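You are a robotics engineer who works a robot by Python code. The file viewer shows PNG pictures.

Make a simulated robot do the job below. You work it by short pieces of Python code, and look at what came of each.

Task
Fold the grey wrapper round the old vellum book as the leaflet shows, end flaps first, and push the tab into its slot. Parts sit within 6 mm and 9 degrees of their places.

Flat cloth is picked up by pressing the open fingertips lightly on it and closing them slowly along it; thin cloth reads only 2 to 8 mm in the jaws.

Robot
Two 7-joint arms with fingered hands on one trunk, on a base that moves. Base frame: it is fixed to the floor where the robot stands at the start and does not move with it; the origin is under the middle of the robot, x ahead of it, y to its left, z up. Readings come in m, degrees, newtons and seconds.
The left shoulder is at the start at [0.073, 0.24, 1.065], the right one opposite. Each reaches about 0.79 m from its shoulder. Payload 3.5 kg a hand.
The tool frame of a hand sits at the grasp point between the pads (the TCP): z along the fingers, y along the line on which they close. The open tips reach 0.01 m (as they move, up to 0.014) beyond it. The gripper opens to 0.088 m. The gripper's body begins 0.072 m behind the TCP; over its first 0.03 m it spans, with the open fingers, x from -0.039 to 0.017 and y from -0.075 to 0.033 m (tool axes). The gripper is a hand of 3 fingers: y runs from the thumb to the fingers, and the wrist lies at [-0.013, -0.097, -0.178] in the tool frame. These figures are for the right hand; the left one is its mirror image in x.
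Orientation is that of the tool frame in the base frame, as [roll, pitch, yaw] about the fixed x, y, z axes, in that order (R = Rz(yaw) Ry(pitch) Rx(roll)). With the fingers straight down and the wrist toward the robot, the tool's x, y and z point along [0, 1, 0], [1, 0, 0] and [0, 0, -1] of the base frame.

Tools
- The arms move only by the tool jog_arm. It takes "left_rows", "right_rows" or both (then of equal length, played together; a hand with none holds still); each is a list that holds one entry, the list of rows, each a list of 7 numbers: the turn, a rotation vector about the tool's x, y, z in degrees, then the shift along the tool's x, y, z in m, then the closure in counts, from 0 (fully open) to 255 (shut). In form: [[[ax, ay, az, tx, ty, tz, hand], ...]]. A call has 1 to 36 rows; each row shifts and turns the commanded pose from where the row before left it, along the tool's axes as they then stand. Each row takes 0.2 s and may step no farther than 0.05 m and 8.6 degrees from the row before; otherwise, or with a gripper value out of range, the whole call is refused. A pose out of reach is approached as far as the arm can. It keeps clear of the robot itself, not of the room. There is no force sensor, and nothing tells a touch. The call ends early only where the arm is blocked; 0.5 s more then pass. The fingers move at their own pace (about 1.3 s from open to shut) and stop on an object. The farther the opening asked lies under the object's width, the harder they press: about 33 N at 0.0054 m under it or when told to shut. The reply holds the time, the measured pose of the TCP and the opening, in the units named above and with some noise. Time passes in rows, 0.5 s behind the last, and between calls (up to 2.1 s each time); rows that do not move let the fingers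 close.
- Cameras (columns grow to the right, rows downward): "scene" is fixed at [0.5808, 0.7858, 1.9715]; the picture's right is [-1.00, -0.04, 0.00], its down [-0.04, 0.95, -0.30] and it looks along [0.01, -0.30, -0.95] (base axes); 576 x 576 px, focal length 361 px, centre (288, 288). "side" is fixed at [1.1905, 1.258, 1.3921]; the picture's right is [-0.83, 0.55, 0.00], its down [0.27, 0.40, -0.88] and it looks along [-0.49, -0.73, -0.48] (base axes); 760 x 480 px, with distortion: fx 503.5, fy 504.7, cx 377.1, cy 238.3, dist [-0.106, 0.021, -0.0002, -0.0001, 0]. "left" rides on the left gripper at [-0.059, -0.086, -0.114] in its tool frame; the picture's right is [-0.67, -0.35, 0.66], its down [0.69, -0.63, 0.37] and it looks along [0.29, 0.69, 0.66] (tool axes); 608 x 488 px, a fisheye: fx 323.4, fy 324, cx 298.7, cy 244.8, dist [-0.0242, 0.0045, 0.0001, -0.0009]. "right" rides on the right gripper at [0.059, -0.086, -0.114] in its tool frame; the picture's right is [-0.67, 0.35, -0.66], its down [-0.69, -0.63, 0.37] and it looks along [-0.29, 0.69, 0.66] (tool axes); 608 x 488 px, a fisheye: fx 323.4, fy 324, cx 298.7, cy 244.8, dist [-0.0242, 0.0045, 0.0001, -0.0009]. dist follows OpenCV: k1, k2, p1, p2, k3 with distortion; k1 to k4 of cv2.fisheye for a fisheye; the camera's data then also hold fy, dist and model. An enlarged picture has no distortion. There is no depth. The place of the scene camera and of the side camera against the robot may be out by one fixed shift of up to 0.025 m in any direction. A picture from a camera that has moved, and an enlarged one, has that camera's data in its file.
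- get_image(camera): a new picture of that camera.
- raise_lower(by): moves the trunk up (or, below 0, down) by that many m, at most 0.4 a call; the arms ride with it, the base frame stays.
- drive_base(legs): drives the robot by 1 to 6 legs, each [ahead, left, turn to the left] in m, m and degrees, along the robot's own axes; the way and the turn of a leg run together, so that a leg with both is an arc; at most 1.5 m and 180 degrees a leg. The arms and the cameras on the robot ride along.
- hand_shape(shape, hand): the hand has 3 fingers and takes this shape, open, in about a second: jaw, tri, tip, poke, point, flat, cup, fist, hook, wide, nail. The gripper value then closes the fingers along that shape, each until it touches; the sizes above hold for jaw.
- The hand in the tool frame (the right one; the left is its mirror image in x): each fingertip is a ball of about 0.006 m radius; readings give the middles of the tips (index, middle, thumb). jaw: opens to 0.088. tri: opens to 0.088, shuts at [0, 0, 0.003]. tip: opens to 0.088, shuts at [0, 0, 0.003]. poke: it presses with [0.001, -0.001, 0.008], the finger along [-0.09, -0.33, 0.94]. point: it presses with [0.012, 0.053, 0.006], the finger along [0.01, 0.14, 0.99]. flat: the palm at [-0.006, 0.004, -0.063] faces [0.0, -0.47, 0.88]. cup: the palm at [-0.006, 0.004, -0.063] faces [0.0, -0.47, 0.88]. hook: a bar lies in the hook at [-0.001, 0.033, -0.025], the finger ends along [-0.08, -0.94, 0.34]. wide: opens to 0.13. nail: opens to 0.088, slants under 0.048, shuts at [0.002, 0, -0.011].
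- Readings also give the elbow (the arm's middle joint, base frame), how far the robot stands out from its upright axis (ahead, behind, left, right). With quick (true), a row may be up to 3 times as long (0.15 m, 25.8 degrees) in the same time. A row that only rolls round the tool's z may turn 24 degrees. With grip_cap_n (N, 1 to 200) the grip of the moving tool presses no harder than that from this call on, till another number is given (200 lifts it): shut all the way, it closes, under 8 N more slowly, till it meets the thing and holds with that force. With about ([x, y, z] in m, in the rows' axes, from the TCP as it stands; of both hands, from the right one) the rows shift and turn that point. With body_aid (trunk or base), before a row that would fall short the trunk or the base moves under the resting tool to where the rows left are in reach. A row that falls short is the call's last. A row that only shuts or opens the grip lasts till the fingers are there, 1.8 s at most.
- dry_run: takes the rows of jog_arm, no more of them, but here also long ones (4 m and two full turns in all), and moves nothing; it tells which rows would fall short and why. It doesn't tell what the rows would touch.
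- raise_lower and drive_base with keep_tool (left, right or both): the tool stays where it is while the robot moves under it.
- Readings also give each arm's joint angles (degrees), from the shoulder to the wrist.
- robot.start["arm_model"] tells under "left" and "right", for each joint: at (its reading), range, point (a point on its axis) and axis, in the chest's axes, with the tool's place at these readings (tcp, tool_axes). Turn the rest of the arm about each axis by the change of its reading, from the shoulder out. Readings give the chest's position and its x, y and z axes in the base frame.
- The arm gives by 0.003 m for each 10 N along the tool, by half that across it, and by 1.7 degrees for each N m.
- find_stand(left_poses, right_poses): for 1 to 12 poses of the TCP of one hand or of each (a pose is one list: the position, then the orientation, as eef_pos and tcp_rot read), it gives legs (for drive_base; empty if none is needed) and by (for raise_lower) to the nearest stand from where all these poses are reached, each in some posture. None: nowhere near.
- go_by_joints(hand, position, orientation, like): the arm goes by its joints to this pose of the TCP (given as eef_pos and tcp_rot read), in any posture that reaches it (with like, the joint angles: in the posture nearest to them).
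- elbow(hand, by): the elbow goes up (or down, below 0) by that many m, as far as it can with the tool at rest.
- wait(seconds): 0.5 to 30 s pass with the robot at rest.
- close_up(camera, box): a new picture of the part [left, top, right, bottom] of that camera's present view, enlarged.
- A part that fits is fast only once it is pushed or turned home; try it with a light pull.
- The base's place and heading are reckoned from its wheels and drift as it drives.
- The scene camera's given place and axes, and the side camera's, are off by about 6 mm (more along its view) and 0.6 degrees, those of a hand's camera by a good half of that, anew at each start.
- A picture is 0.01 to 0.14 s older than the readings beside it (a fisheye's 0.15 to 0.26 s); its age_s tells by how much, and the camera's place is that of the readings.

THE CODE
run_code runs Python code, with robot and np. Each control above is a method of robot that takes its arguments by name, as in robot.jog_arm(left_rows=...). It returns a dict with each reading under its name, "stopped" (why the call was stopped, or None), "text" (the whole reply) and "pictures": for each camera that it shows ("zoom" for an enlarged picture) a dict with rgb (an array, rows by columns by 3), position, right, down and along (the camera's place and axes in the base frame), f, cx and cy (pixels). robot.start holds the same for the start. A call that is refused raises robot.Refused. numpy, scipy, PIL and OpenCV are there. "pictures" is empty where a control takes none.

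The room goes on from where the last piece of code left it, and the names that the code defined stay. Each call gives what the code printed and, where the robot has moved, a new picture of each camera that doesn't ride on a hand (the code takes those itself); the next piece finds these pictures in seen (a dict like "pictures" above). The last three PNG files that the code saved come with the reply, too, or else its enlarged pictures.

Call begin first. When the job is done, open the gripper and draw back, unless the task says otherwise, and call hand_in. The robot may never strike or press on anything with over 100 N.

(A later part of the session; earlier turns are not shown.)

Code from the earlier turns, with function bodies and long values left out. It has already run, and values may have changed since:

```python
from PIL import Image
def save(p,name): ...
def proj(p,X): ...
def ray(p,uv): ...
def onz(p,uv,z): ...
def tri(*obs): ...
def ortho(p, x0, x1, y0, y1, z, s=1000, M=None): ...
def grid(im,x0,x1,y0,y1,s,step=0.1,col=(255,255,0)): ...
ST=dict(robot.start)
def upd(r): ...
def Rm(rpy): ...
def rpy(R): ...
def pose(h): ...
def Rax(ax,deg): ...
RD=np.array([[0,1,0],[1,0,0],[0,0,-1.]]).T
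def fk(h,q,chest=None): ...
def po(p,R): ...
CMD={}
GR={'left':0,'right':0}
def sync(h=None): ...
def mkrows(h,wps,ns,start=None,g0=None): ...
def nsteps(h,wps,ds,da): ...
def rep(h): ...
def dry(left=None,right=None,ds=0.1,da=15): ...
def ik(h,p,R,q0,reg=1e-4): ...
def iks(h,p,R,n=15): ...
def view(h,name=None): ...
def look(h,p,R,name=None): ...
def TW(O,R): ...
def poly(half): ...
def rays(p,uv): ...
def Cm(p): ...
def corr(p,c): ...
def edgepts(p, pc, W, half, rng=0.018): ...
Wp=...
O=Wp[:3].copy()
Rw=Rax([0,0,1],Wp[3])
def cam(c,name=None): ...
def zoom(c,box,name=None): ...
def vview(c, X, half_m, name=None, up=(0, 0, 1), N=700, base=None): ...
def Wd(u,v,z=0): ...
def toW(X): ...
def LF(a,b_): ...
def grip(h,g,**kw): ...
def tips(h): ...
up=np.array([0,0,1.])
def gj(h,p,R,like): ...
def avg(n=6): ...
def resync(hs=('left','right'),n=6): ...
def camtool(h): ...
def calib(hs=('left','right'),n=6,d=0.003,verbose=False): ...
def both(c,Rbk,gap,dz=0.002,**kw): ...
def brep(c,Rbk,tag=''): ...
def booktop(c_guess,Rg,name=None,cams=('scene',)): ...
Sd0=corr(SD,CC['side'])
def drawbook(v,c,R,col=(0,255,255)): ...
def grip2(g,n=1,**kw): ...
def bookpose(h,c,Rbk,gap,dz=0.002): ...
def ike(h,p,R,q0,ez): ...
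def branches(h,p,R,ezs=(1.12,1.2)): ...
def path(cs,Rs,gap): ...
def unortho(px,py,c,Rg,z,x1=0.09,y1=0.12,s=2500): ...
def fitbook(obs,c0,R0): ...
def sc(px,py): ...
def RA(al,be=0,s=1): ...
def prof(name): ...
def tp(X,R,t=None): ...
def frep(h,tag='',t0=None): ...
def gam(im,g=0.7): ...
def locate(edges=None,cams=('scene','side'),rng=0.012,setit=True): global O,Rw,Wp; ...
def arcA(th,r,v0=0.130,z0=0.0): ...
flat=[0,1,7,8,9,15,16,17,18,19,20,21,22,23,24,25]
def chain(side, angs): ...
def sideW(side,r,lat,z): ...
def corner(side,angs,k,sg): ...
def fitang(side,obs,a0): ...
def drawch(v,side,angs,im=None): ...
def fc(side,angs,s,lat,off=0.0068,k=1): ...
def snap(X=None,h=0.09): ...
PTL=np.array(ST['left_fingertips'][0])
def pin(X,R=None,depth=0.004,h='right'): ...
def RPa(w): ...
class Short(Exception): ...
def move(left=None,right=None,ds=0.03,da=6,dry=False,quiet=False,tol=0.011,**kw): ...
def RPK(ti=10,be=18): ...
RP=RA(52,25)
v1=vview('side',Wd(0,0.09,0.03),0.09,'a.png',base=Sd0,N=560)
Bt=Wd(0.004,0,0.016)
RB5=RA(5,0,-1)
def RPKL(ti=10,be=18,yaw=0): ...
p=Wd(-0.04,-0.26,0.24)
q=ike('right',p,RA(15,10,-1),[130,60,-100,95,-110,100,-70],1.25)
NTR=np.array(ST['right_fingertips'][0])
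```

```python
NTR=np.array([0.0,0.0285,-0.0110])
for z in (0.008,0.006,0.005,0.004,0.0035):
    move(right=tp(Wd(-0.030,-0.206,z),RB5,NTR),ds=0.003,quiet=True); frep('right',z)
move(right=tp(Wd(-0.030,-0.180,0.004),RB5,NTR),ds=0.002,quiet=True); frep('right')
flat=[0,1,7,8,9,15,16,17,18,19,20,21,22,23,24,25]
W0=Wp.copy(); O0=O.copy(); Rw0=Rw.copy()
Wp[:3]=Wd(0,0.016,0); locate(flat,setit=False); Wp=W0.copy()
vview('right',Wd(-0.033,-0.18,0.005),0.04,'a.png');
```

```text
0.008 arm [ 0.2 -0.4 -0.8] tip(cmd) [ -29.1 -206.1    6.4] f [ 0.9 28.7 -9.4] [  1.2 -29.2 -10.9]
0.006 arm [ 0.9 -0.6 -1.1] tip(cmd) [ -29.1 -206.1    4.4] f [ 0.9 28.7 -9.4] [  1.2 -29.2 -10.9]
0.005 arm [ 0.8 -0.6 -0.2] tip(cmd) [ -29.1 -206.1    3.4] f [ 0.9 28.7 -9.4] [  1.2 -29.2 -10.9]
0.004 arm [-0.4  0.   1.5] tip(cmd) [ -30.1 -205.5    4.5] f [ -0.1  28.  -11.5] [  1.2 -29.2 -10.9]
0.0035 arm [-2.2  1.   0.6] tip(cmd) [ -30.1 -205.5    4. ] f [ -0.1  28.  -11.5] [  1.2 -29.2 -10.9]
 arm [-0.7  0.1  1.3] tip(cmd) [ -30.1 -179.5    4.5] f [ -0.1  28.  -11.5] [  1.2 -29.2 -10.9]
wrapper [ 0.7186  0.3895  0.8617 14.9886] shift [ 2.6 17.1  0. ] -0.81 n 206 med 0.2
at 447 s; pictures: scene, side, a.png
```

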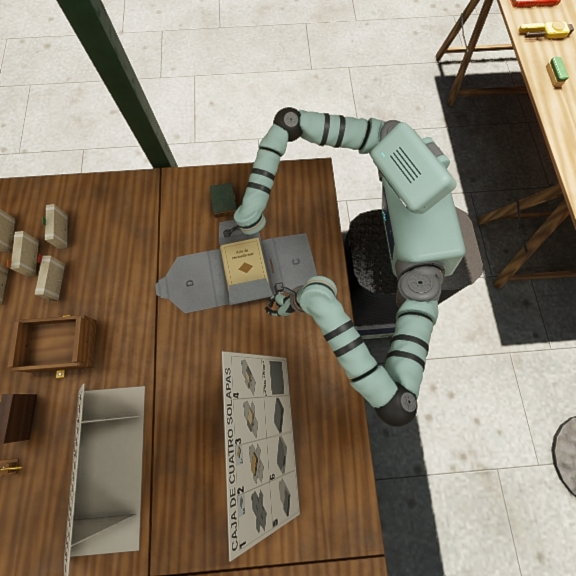

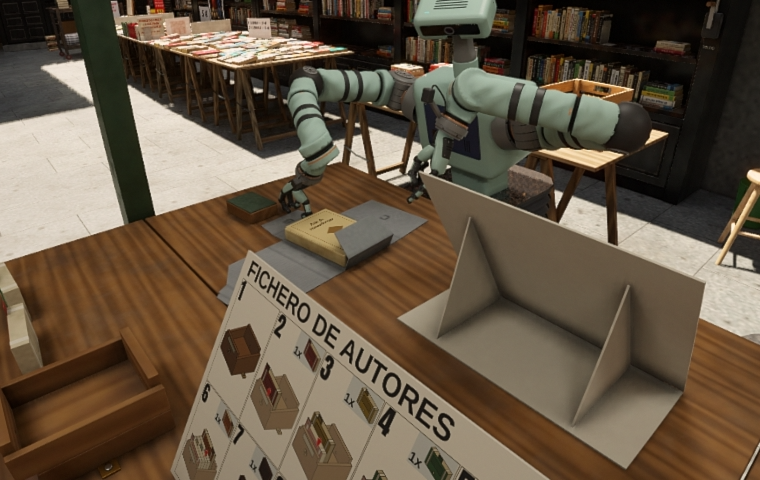

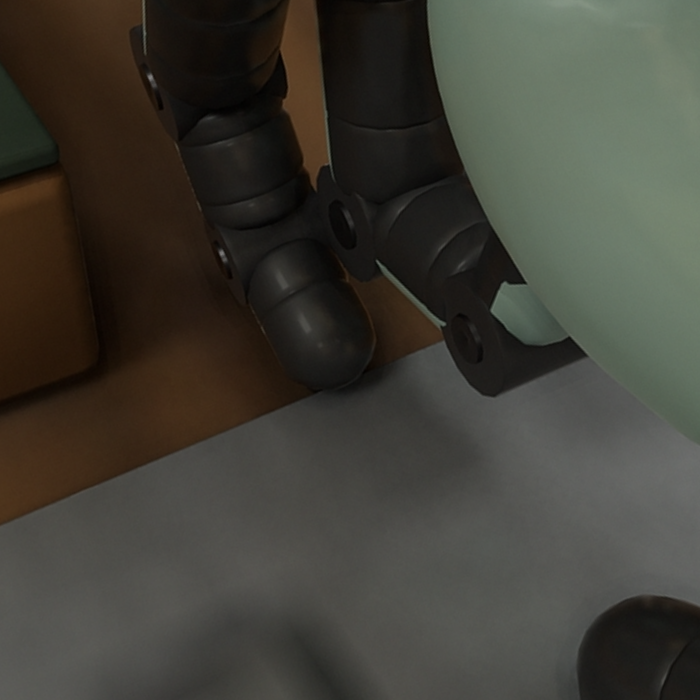

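```python
move(right=tp(Wd(-0.030,-0.144,0.004),RB5,NTR),ds=0.002,quiet=True); frep('right')
move(right=[tp(Wd(-0.030,-0.150,0.005),RB5,NTR),tp(Wd(-0.030,-0.152,0.012),RB5,NTR)],ds=0.003,quiet=True)
Wp[:3]=Wd(0.007,0.052,0); Wp[3]-=2.4; locate(flat)
RP=RA(45,22); RB5=RA(5,0,-1)
move(right=tp(Wd(-0.005,-0.206,0.012),RB5,NTR),ds=0.008)
move(left=[tp(Wd(0,0.11,0.12),RP,PTL),tp(Wd(0,0.080,0.075),RP,PTL)],ds=0.02)
move(left=[tp(Wd(0,0.076,0.06),RP,PTL),tp(Wd(0,0.066,0.043),RP,PTL),tp(Wd(0,0.065,0.037),RP,PTL)],ds=0.003,quiet=True); frep('left')
vview('side',Wd(0,-0.04,0.06),0.2,'a.png',base=Sd0); locate(flat)
```

```text
arm [-1.   0.4  0.4] tip(cmd) [ -29.7 -141.6    4.3] f [  0.3  26.1 -11.1] [  1.2 -29.2 -10.9]
wrapper [ 0.7147  0.4261  0.8617 13.1752] shift [ 8.9 53.4  0. ] -0.23 n 202 med 0.2
right pos [0.747  0.2544 0.8642] err mm [-3.1  1.4 -1. ] rot err [0.2 0.3 0. ] open 0.0443 q [112.1, 29.5, -97.6, 73.2, -132.1, 122.9, -74.8] elb [0.5903, 0.0831, 1.1338]
left pos [0.6809 0.462  0.9662] err mm [ 0.4 -0.   0.1] rot err [-0.3 -0.3  0.1] open 0.0001 q [95.9, 70.5, -66.5, 119.0, -127.5, 94.2, -41.3] elb [0.4275, 0.74, 1.1288]
 arm [-1.1  3.3  2.5] tip(cmd) [ 0.1 62.  37.7] f [-12.7  49.7   1.3] [-13.8  26.  -22.8]
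wrapper [ 0.7149  0.4262  0.8617 13.1393] shift [0.2 0.  0. ] -0.04 n 205 med 0.17
at 459 s; pictures: scene, side, a.png
```

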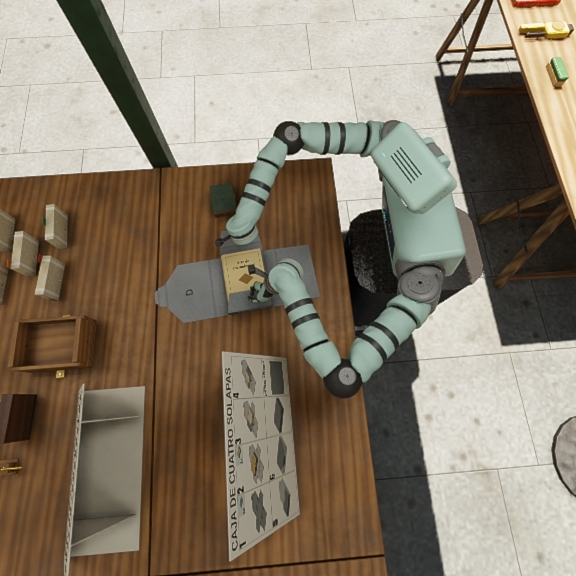

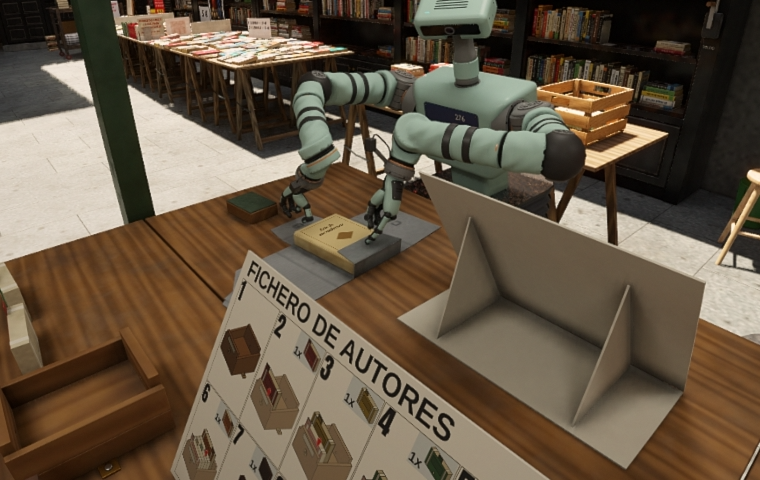

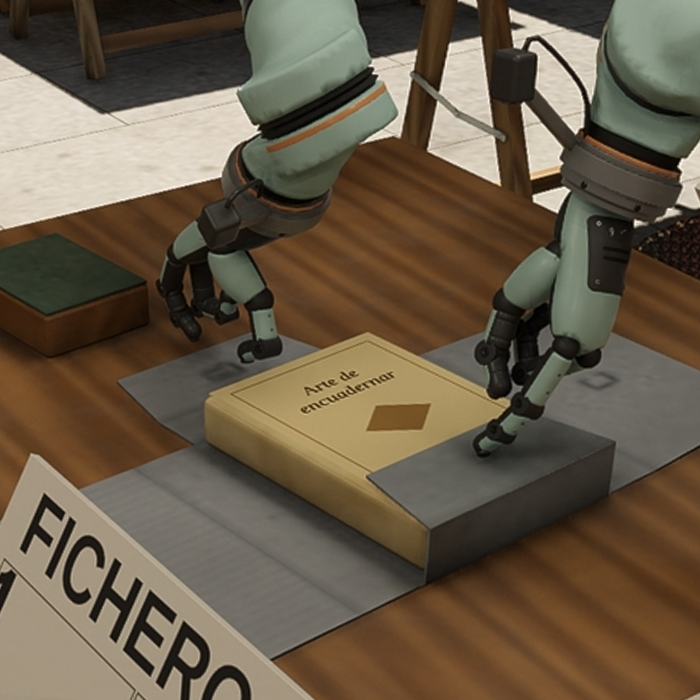

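```python
move(left=(CMD['left'][0]-up*0.0018,None),ds=0.001,quiet=True); frep('left')
def arcS(side,th,r,lat):
    P=chain(side,(0,0))[1]; return sideW(side,P[0]+r*np.cos(np.radians(th))+0.002,lat,r*np.sin(np.radians(th))+0.0062)
lat=-0.003
move(right=tp(Wd(lat,-0.204,0.004),RB5,NTR),ds=0.003,quiet=True); frep('right')
move(right=tp(Wd(lat,-0.1935,0.004),RB5,NTR),ds=0.0015,quiet=True); frep('right')
fr=[]; XB=Wd(0,-0.15,0.02)
move(right=[tp(Wd(lat,-0.194,0.0065),RB5,NTR),tp(Wd(lat,-0.1945,0.009),RB5,NTR),tp(arcS('B',8,0.0592,lat),RB5,NTR)],ds=0.001,quiet=True); frep('right'); frep('left'); snap(XB,0.07)
fr.append(vview('right',Wd(lat,-0.19,0.005),0.04,N=560)['rgb'])
Image.fromarray(gam(np.hstack(fr))).save('a.png'); locate(flat,setit=False)
```

```text
arm [-0.2  2.6  5.5] tip(cmd) [-0.3 62.1 35.2] f [-12.2  50.3   1.6] [-13.8  26.  -22.8]
 arm [-4.   1.   1.2] tip(cmd) [  -2.5 -203.6    4.1] f [  0.5  28.1 -11.1] [  1.2 -29.2 -10.9]
 arm [-2.  -1.1  1.7] tip(cmd) [  -3.1 -196.1    4.2] f [ -0.1  31.1 -11.4] [  1.2 -29.2 -10.9]
 arm [-2.1 -2.3  0.5] tip(cmd) [  -3.3 -195.3   15.2] f [ -0.3  29.1 -11.8] [  1.2 -29.2 -10.9]
 arm [0.6 2.  5.5] tip(cmd) [-0.6 65.8 35.1] f [-11.9  52.8  -1. ] [-13.8  26.  -22.8]
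wrapper [ 0.7149  0.4264  0.8617 13.1148] shift [-0.   0.2  0. ] -0.02 n 183 med 0.22
at 466 s; pictures: scene, side, a.png
```

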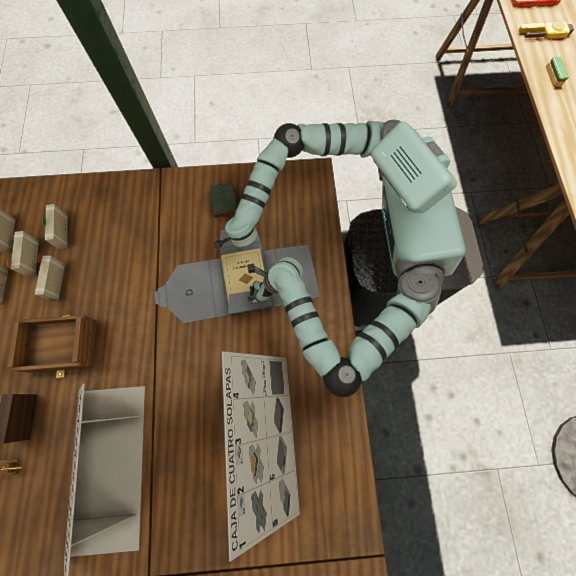

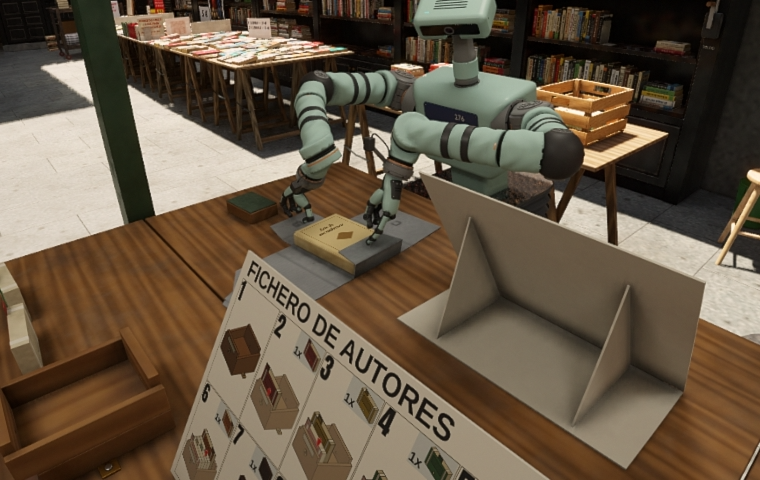

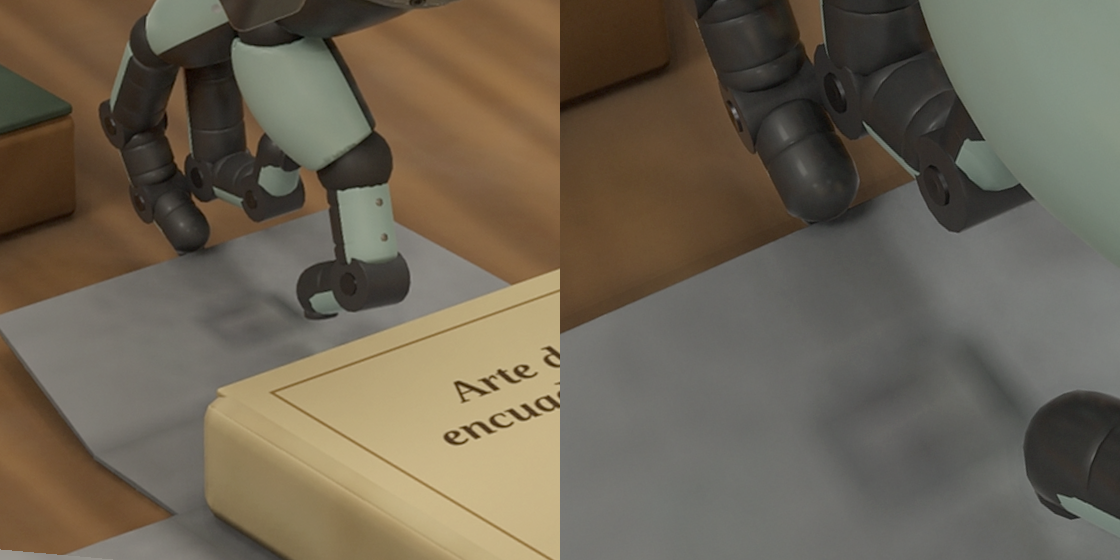

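```python
fr=[]
move(right=[tp(arcS('B',t,0.0595,lat),RB5,NTR) for t in range(11,54,3)],ds=0.004,quiet=True); frep('right'); snap(XB,0.07)
move(right=[tp(arcS('B',52,0.075,lat),RB5,NTR),tp(Wd(-0.02,-0.21,0.12),RB5,NTR)],ds=0.006,quiet=True); snap(XB,0.07)
v1=vview('side',XB,0.07,base=Sd0,N=560)
fr.append(drawch(v1,'B',(0,30)))
Image.fromarray(gam(np.hstack(fr))).save('a.png'); locate(flat)
```

```text
arm [-1.9 -1.1  1.9] tip(cmd) [  -3.4 -170.9   53.7] f [ -0.4  27.6 -10.9] [  1.2 -29.2 -10.9]
wrapper [ 0.7149  0.4264  0.8617 13.1161] shift [0.  0.2 0. ] -0.02 n 186 med 0.2
at 473 s; pictures: scene, side, a.png
```

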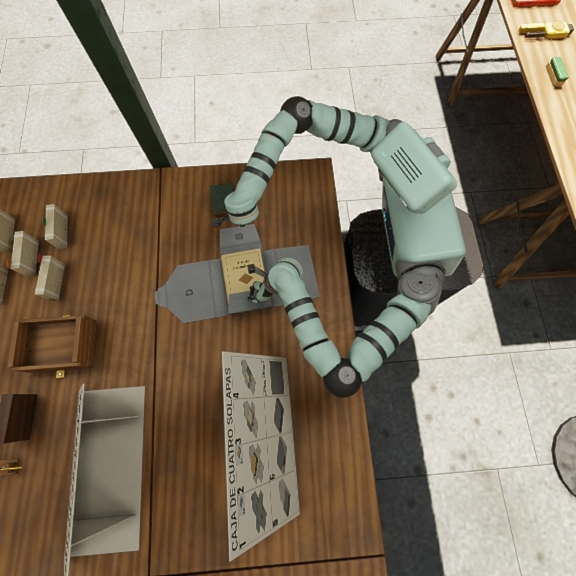

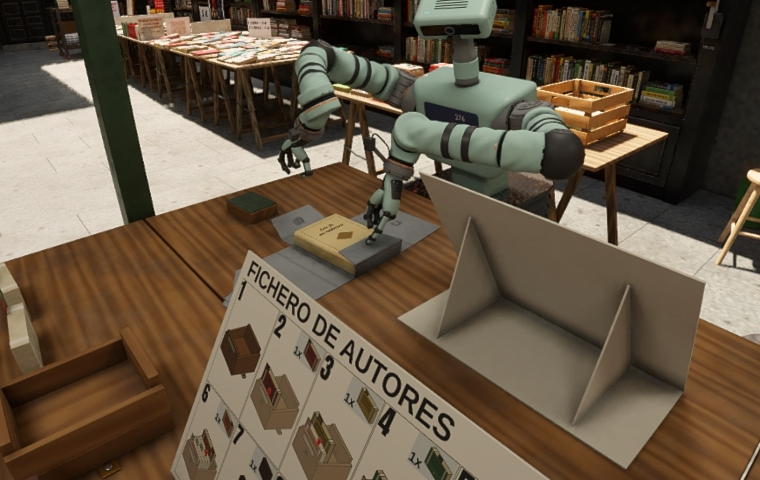

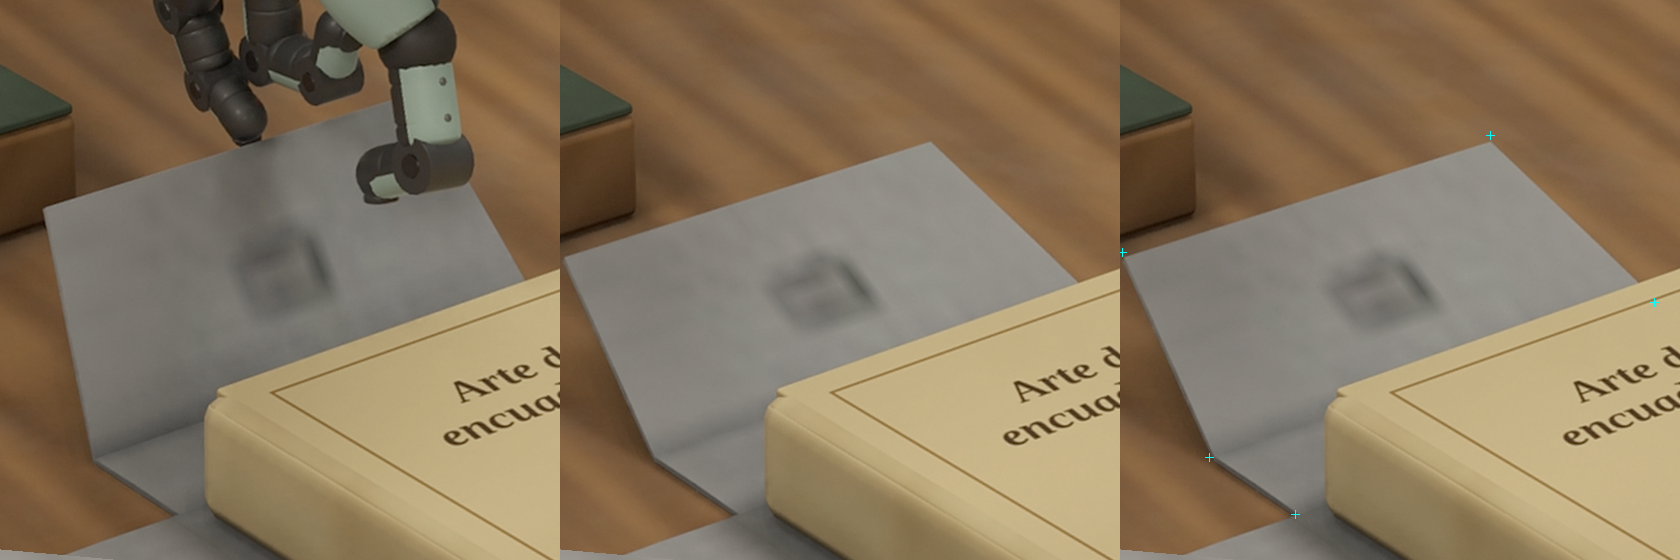

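```python
GR['right']=0; upd(robot.hand_shape(shape='point',hand='right')); upd(robot.wait(seconds=1)); print(ST['right_fingertips'])
PTR=np.array(ST['right_fingertips'][0])
RQ=RA(50,25,-1)
branches('right',*tp(Wd(0,-0.19,0.01),RQ,PTR)); branches('right',*tp(Wd(0,-0.07,0.04),RQ,PTR))
move(right=tp(Wd(0,-0.205,0.07),RQ,PTR))
move(right=[tp(Wd(0,-0.203,0.025),RQ,PTR),tp(Wd(0,-0.192,0.012),RQ,PTR)],ds=0.008)
fr=[]; snap(XB,0.08)
seq=[((2,36),0.049),((8,39),0.048),((16,41),0.047),((26,42),0.046)]
move(right=[tp(fc('B',a,s,0.0,0.0085),RQ,PTR) for a,s in seq],ds=0.004,quiet=True); frep('right'); snap(XB,0.08)
seq=[((35,42),0.044),((44,42),0.041),((52,42),0.038)]
move(right=[tp(fc('B',a,s,0.0,0.007),RQ,PTR) for a,s in seq],ds=0.004,quiet=True); frep('right'); snap(XB,0.08)
Image.fromarray(gam(np.hstack(fr))).save('a.png')
```

```text
[[0.0119, 0.0528, 0.0003], [-0.0074, -0.0054, -0.0476], [0.0149, 0.0253, -0.0227]]
   [99, 61, -83, 111, 94, -67, 177] e0 m-5 el[0.56, -0.09, 1.12] | [99, 61, -83, 111, -123, 67, -40] e0 m33 el[0.56, -0.09, 1.12]
   [122, 59, -112, 111, 95, -46, 175] e0 m-3 el[0.55, -0.06, 1.2] | [122, 59, -112, 111, -108, 46, -29] e0 m33 el[0.55, -0.06, 1.2]
   [105, 42, -78, 103, 97, -79, -169] e0 m3 el[0.59, 0.01, 1.12] | [105, 42, -78, 103, -128, 79, -34] e0 m36 el[0.59, 0.01, 1.12]
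   [123, 42, -101, 103, 100, -57, -172] e0 m-0 el[0.57, 0.03, 1.2] | [123, 42, -101, 103, -110, 57, -23] e0 m41 el[0.57, 0.03, 1.2]
right pos [0.7259 0.2526 0.9624] err mm [-0.6 -0.7 -1.1] rot err [0.1 0.2 0.1] open 0.0 q [89.3, 61.9, -59.6, 110.7, -126.8, 88.0, -55.0] elb [0.557, -0.1086, 1.0914]
right pos [0.7235 0.2662 0.9034] err mm [-0.1  0.3 -2.1] rot err [-0.   0.4  0. ] open 0.0 q [83.8, 58.1, -62.8, 111.1, -133.3, 83.0, -50.0] elb [0.5586, -0.0988, 1.0601]
 arm [-0.7  0.8 -1.7] tip(cmd) [  -0.7 -155.1   54.3] f [11.3 52.2  0.4] [ 14.9  25.3 -22.7]
 arm [ 0.1  1.5 -2.3] tip(cmd) [  -0.7 -124.2   65.7] f [11.3 52.2  0.4] [ 14.9  25.3 -22.7]
at 487 s; pictures: scene, side, a.png
```

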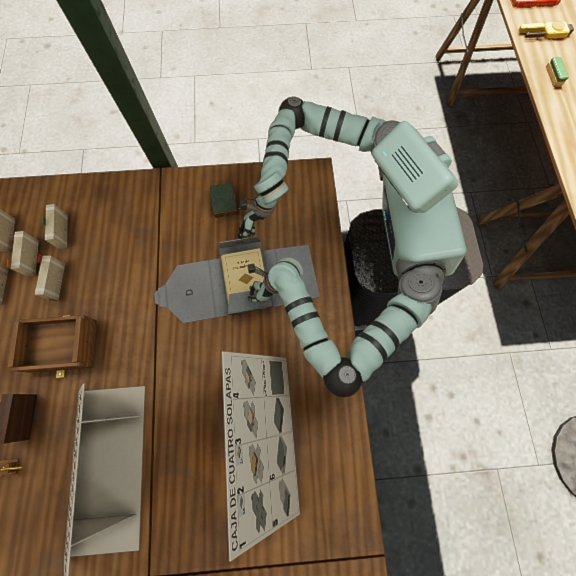

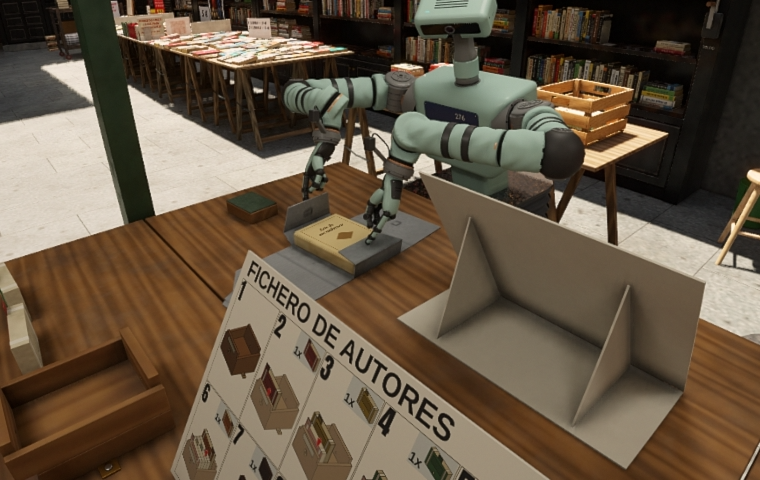

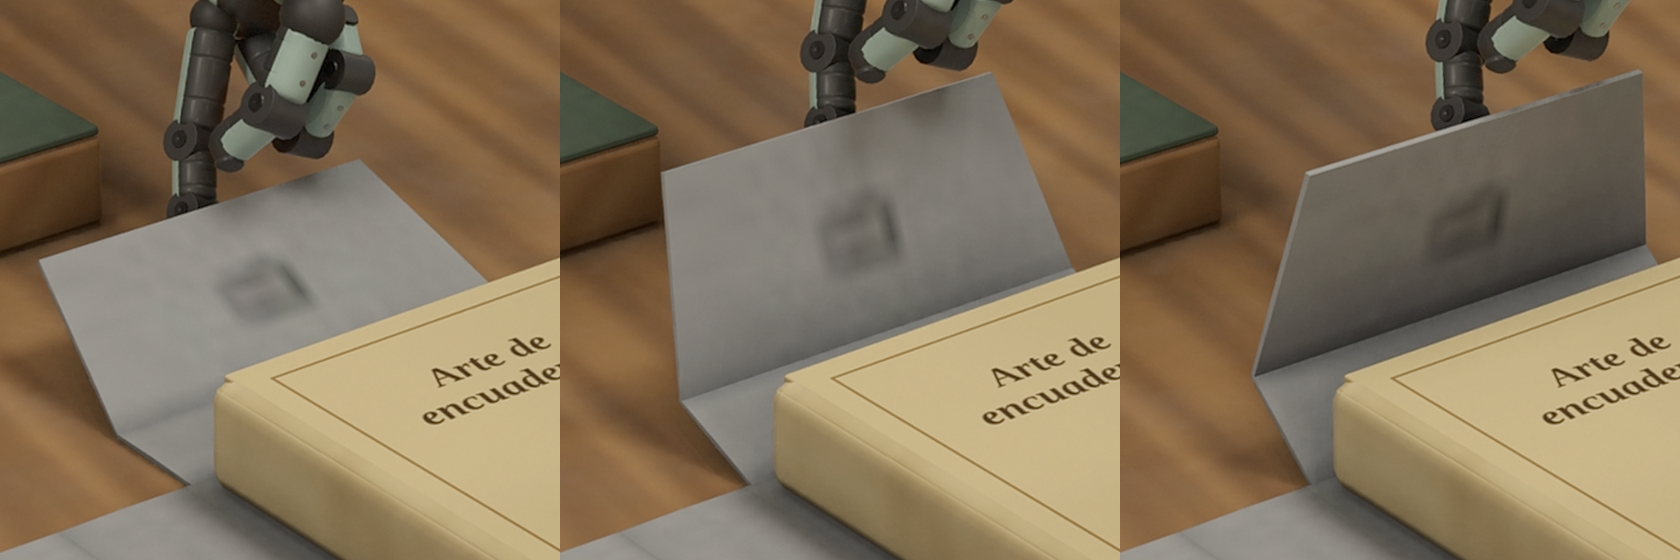

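```python
v1=vview('side',XB,0.08,base=Sd0,N=560)
aB=fitang('B',[(v1,(133,377),1,1),(v1,(526,246),1,-1),(v1,(187,174),2,1),(v1,(521,71),2,-1)],(40,55))
fr=[]
w,ph=aB
seq=[((w,ph-2),0.035),((w+2,ph-5),0.025),((w+5,ph-8),0.015),((w+8,ph-10),0.005)]
move(right=[tp(fc('B',a,s,0.0,0.007),RQ,PTR) for a,s in seq],ds=0.004,quiet=True); frep('right'); snap(XB,0.08)
move(right=[tp(fc('B',(x,0),r,0,k=0),RQ,PTR) for x,r in ((w+10,0.035),(w+14,0.030),(70,0.028),(78,0.027))],ds=0.003,quiet=True); frep('right'); snap(XB,0.08)
move(right=[tp(fc('B',(x,0),r,0,k=0),RQ,PTR) for x,r in ((85,0.027),(91,0.027),(95,0.027))],ds=0.002,quiet=True); frep('right'); snap(XB,0.08)
Image.fromarray(gam(np.hstack(fr))).save('a.png'); rep('right')
```

```text
B [38.4 62.4] res 1.5 [[0.0985, -0.0008], [0.1263, 0.0213], [0.1147, 0.0822]]
 arm [-1.8 -0.9  0.3] tip(cmd) [  -0.5 -129.5   31.2] f [11.6 52.7 -0.3] [ 13.4  26.6 -23. ]
 arm [-0.5 -2.4  0.6] tip(cmd) [   1.8 -113.6   22.9] f [13.  56.1 -0.6] [ 15.1  26.5 -22.7]
 arm [-0.3 -5.5  1.5] tip(cmd) [   0.2 -104.4   26.2] f [11.9 54.2 -0.5] [ 15.1  26.5 -22.7]
right pos [0.7043 0.3473 0.9216] err mm [ 0.9 -5.4  1.5] rot err [-0.9 -0.6 -1. ] open 0.0001 q [93.1, 45.0, -67.3, 106.8, -138.6, 89.6, -41.5] elb [0.59, -0.0238, 1.0749]
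at 494 s; pictures: scene, side, a.png
```

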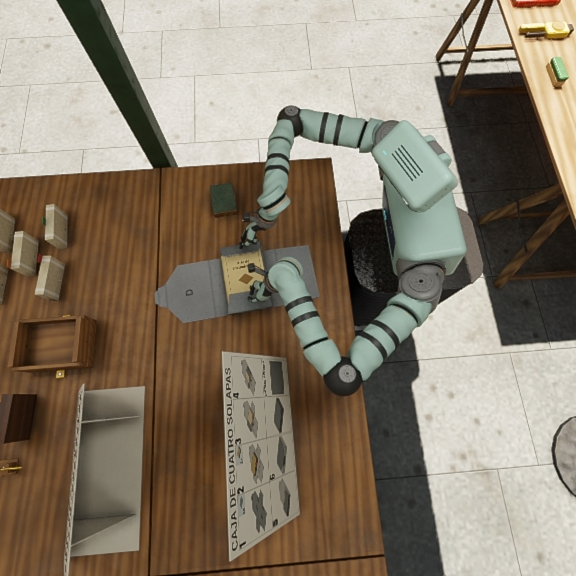

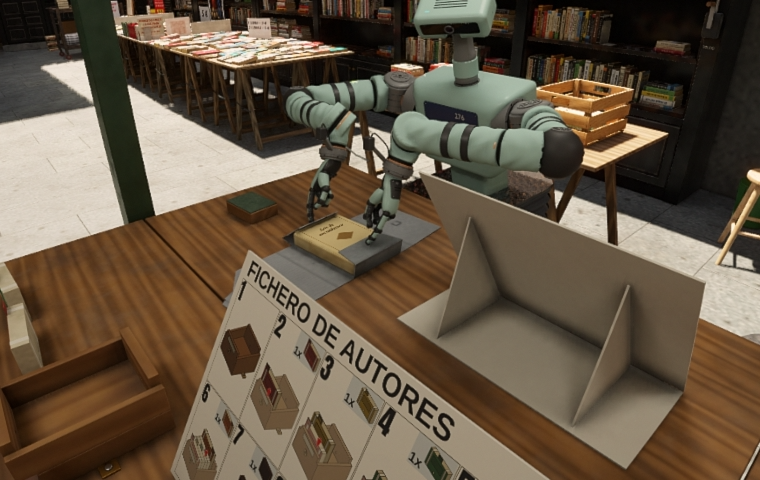

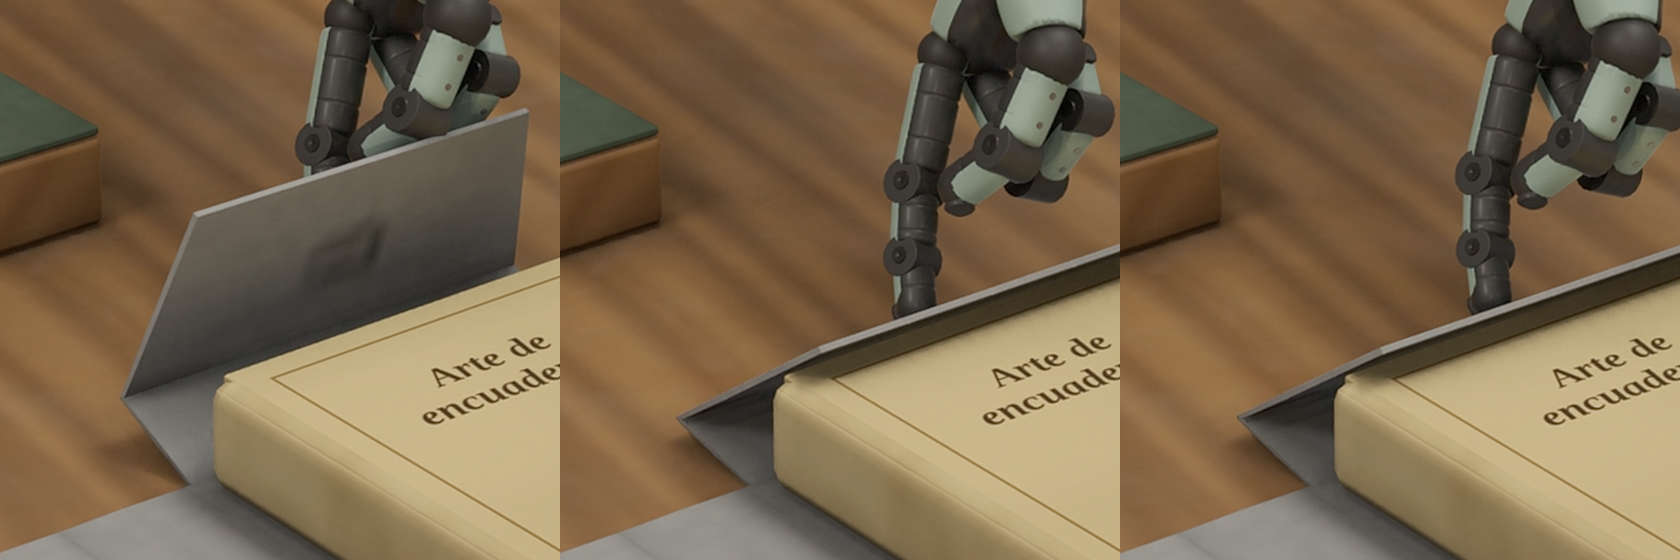

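```python
fitang('B',[(v1,(118,417),1,1),(v1,(262,349),2,1)],(20,120))
move(right=[tp(Wd(0,-0.118,0.040),RQ,PTR),tp(Wd(0,-0.14,0.05),RQ,PTR),tp(Wd(0,-0.18,0.05),RQ,PTR)],ds=0.005)
r=upd(robot.elbow(hand='right',by=0.08)); rep('right')
locate(flat)
v1=vview('side',XB,0.08,'a.png',base=Sd0,N=560)
Bt=Wd(0.004,0,0.016); booktop(Bt,Rw,'b.png',('scene','right'))
```

```text
B [ 11.1 132.8] res 0.9 [[0.0985, -0.0008], [0.1333, 0.006], [0.0832, 0.0426]]
right pos [0.7198 0.2781 0.943 ] err mm [-1.   0.5 -0.5] rot err [ 0.2  0.  -0.2] open 0.0808 q [88.9, 57.5, -61.6, 110.9, -131.0, 87.4, -50.3] elb [0.5682, -0.0894, 1.0805]
right pos [0.7195 0.2788 0.9431] err mm [-1.3  1.2 -0.4] rot err [ 0.2  0.  -0.1] open 0.0808 q [105.5, 61.3, -85.2, 110.9, -117.4, 67.9, -39.9] elb [0.5571, -0.0858, 1.1558]
wrapper [ 0.7149  0.4266  0.8617 13.0931] shift [0.1 0.1 0. ] -0.02 n 172 med 0.18
at 500 s; pictures: scene, side, a.png, b.png
```

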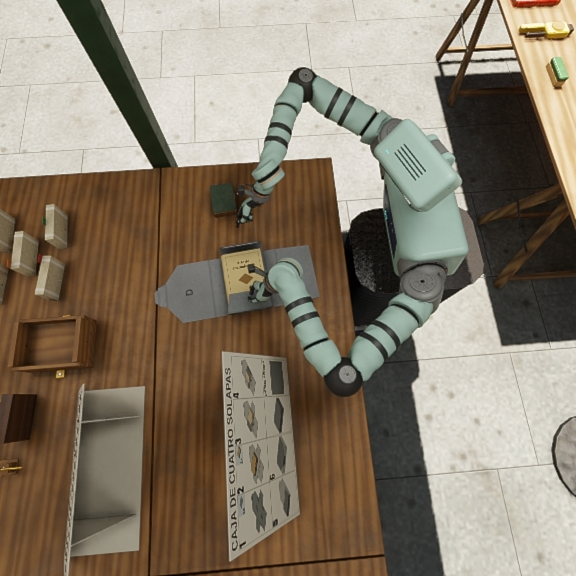

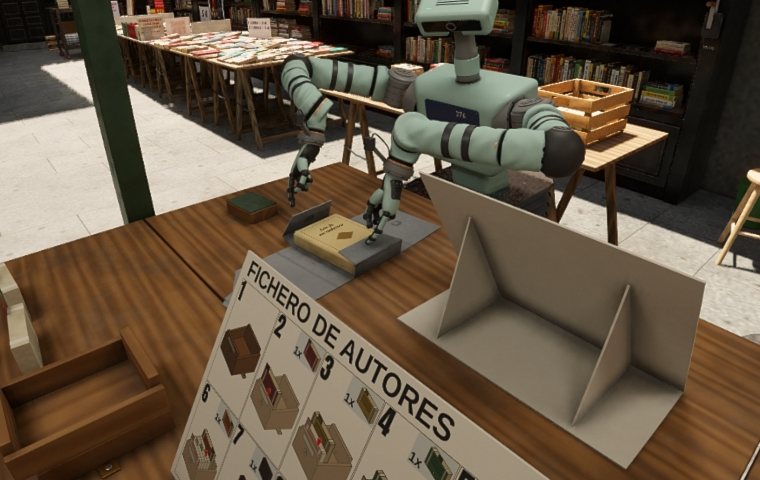

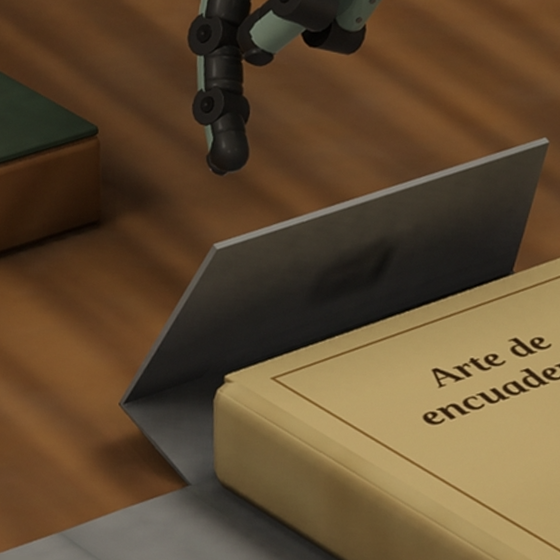

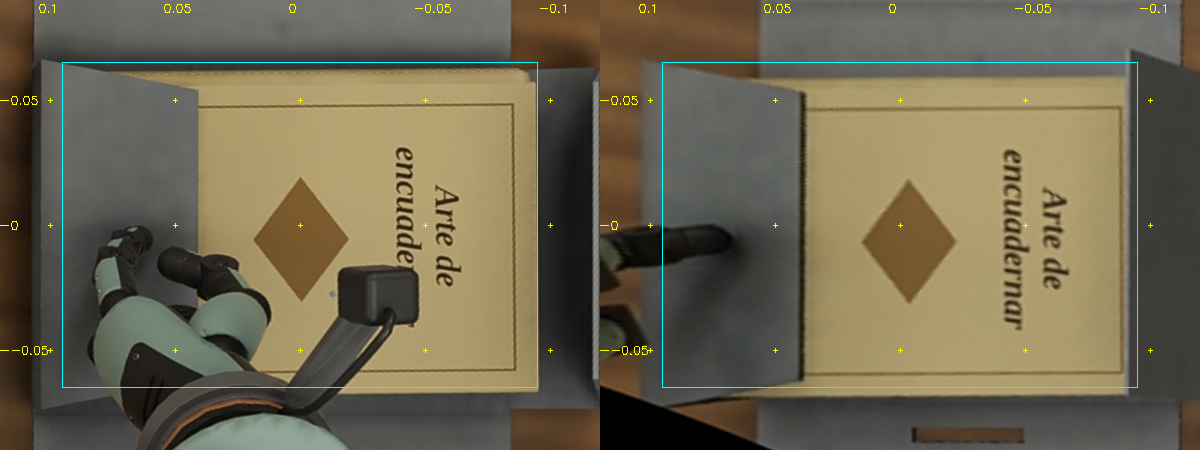

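```python
aB=fitang('B',[(v1,(120,404),1,1),(v1,(216,245),2,1),(v1,(547,139),2,-1)],(20,90))
RQ=RA(48,25,-1)
move(right=[tp(Wd(0,-0.17,0.02),RQ,PTR),tp(Wd(0,-0.160,0.0085),RQ,PTR)],ds=0.008); calib(('right',),n=4)
fr=[]
move(right=[tp(Wd(0,-0.15,0.0058),RQ,PTR),tp(Wd(0,-0.140,0.0058),RQ,PTR),tp(Wd(0,-0.129,0.0058),RQ,PTR)],ds=0.002,quiet=True); frep('right'); snap(XB,0.08)
move(right=[tp(fc('B',(x,0),0.029,0,k=0),RQ,PTR) for x in (34,42,50)],ds=0.002,quiet=True); frep('right'); snap(XB,0.08)
Image.fromarray(gam(np.hstack(fr))).save('a.png')
```

```text
B [19. 99.] res 0.9 [[0.0985, -0.0008], [0.1321, 0.0108], [0.1029, 0.0655]]
right pos [0.7143 0.3021 0.9019] err mm [-2.2  3.4  1. ] rot err [ 0.2  0.2 -0.1] open 0.0808 q [103.3, 54.9, -87.6, 109.6, -125.0, 68.0, -32.9] elb [0.5721, -0.0614, 1.136]
right mean [-1.63  1.64 -0.32  0.26  0.06 -0.17 -0.86 -0.34  0.2   0.25  0.08 -0.04] sd [0.67 0.8  1.24 0.   0.   0.   0.29 0.97 0.6  0.04 0.05 0.03]
 arm [-0.3  0.1 -1.6] tip(cmd) [  -0.1 -129.9    6. ] f [11.9 53.2 -0.5] [ 15.1  26.5 -22.7]
 arm [ 0.3  0.6 -1.2] tip(cmd) [  -0.1 -123.2   17.3] f [11.9 53.2 -0.5] [ 15.1  26.5 -22.7]
at 510 s; pictures: scene, side, a.png
```

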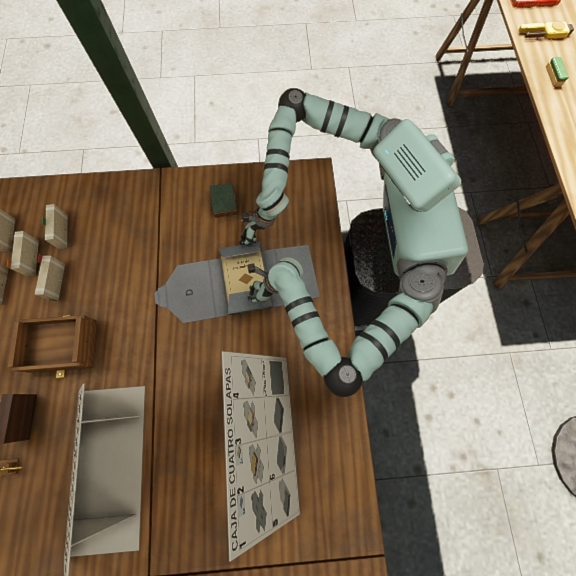

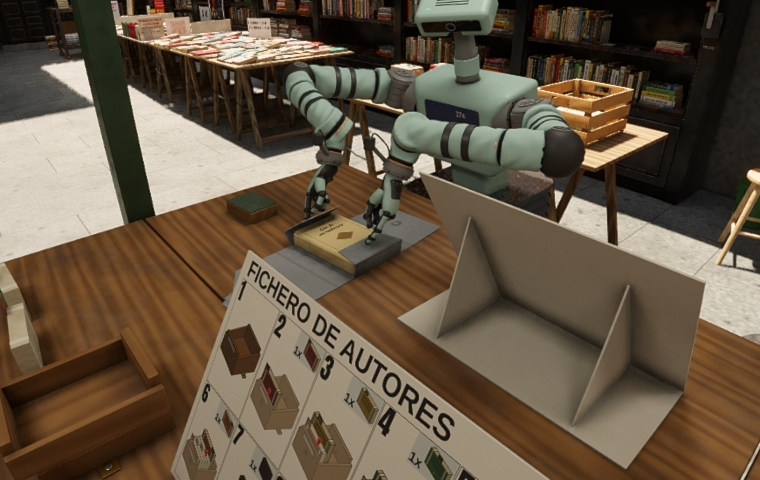

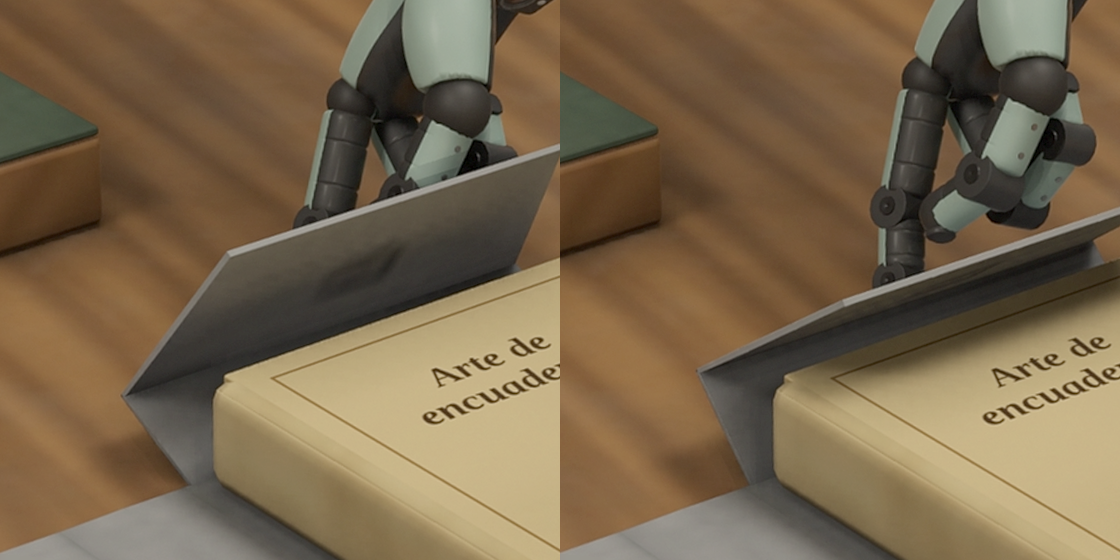

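```python
move(right=[tp(Wd(0,-0.14,0.012),RQ,PTR),tp(Wd(0,-0.17,0.025),RQ,PTR)],ds=0.004,quiet=True)
move(right=[tp(Wd(0,-0.18,0.10),RQ,PTR),tp(Wd(-0.03,-0.36,0.14),RQ,PTR)])
move(left=[tp(Wd(0,0.070,0.06),RP,PTL),tp(Wd(0,0.075,0.09),RP,PTL),tp(Wd(0,0.02,0.09),RP,PTL),tp(Wd(0,-0.06,0.055),RP,PTL)],ds=0.01)
v1=vview('side',XB,0.08,base=Sd0,N=560); Image.fromarray(drawch(v1,'B',(25,97))).save('a.png'); locate(flat)
```

```text
right pos [0.735  0.0967 1.0322] err mm [ 2.4 -0.4 -0.2] rot err [-0.2  0.2  0. ] open 0.0804 q [109.5, 90.2, -82.2, 109.9, -98.5, 76.9, -75.8] elb [0.4507, -0.1892, 1.1877]
left pos [0.7128 0.3288 0.9478] err mm [0.3 2.7 1.7] rot err [-0.   0.1  0. ] open 0.0807 q [102.1, 45.1, -72.6, 104.5, -135.0, 97.4, -31.8] elb [0.5066, 0.6372, 1.1222]
wrapper [ 0.7148  0.4265  0.8617 13.1003] shift [-0.1 -0.1  0. ] 0.01 n 167 med 0.22
at 521 s; pictures: scene, side, a.png
```

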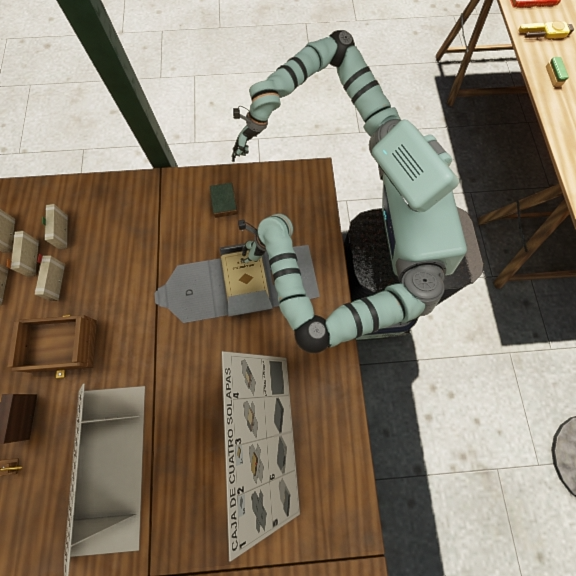

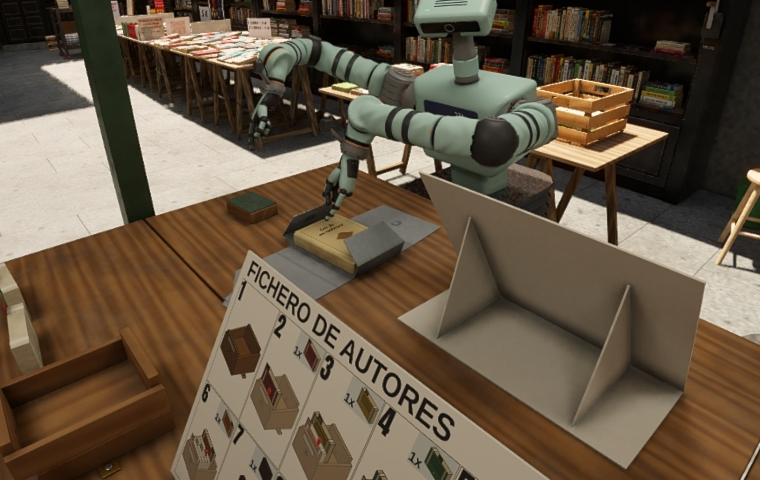

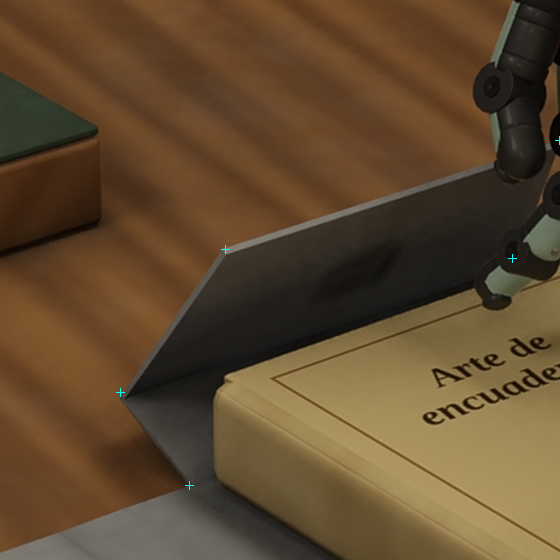

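```python
fr=[]
seq=[((24,98),0.050),((16,92),0.051),((8,85),0.052),((1,78),0.052),((0,68),0.052),((0,58),0.052),((0,48),0.052)]
move(left=tp(Wd(0,-0.088,0.054),RP,PTL),ds=0.008,quiet=True)
move(left=[tp(fc('B',a,s,0.0,-0.0075),RP,PTL) for a,s in seq],ds=0.004,quiet=True); frep('left'); snap(XB,0.08)
move(left=[tp(Wd(0,-0.12,0.062),RP,PTL),tp(Wd(0,-0.08,0.058),RP,PTL),tp(Wd(0,-0.04,0.07),RP,PTL)],ds=0.005,quiet=True)
v1=vview('side',XB,0.08,base=Sd0,N=560); fr.append(drawch(v1,'B',(20,72)))
Image.fromarray(gam(np.hstack(fr))).save('a.png'); locate(flat)
```

```text
arm [0.1 2.2 0.4] tip(cmd) [  -1.6 -164.    43.5] f [-11.1  50.9  -0.7] [-13.8  26.  -22.8]
wrapper [ 0.7149  0.4265  0.8617 13.1044] shift [ 0.1 -0.   0. ] 0.0 n 172 med 0.23
at 534 s; pictures: scene, side, a.png
```

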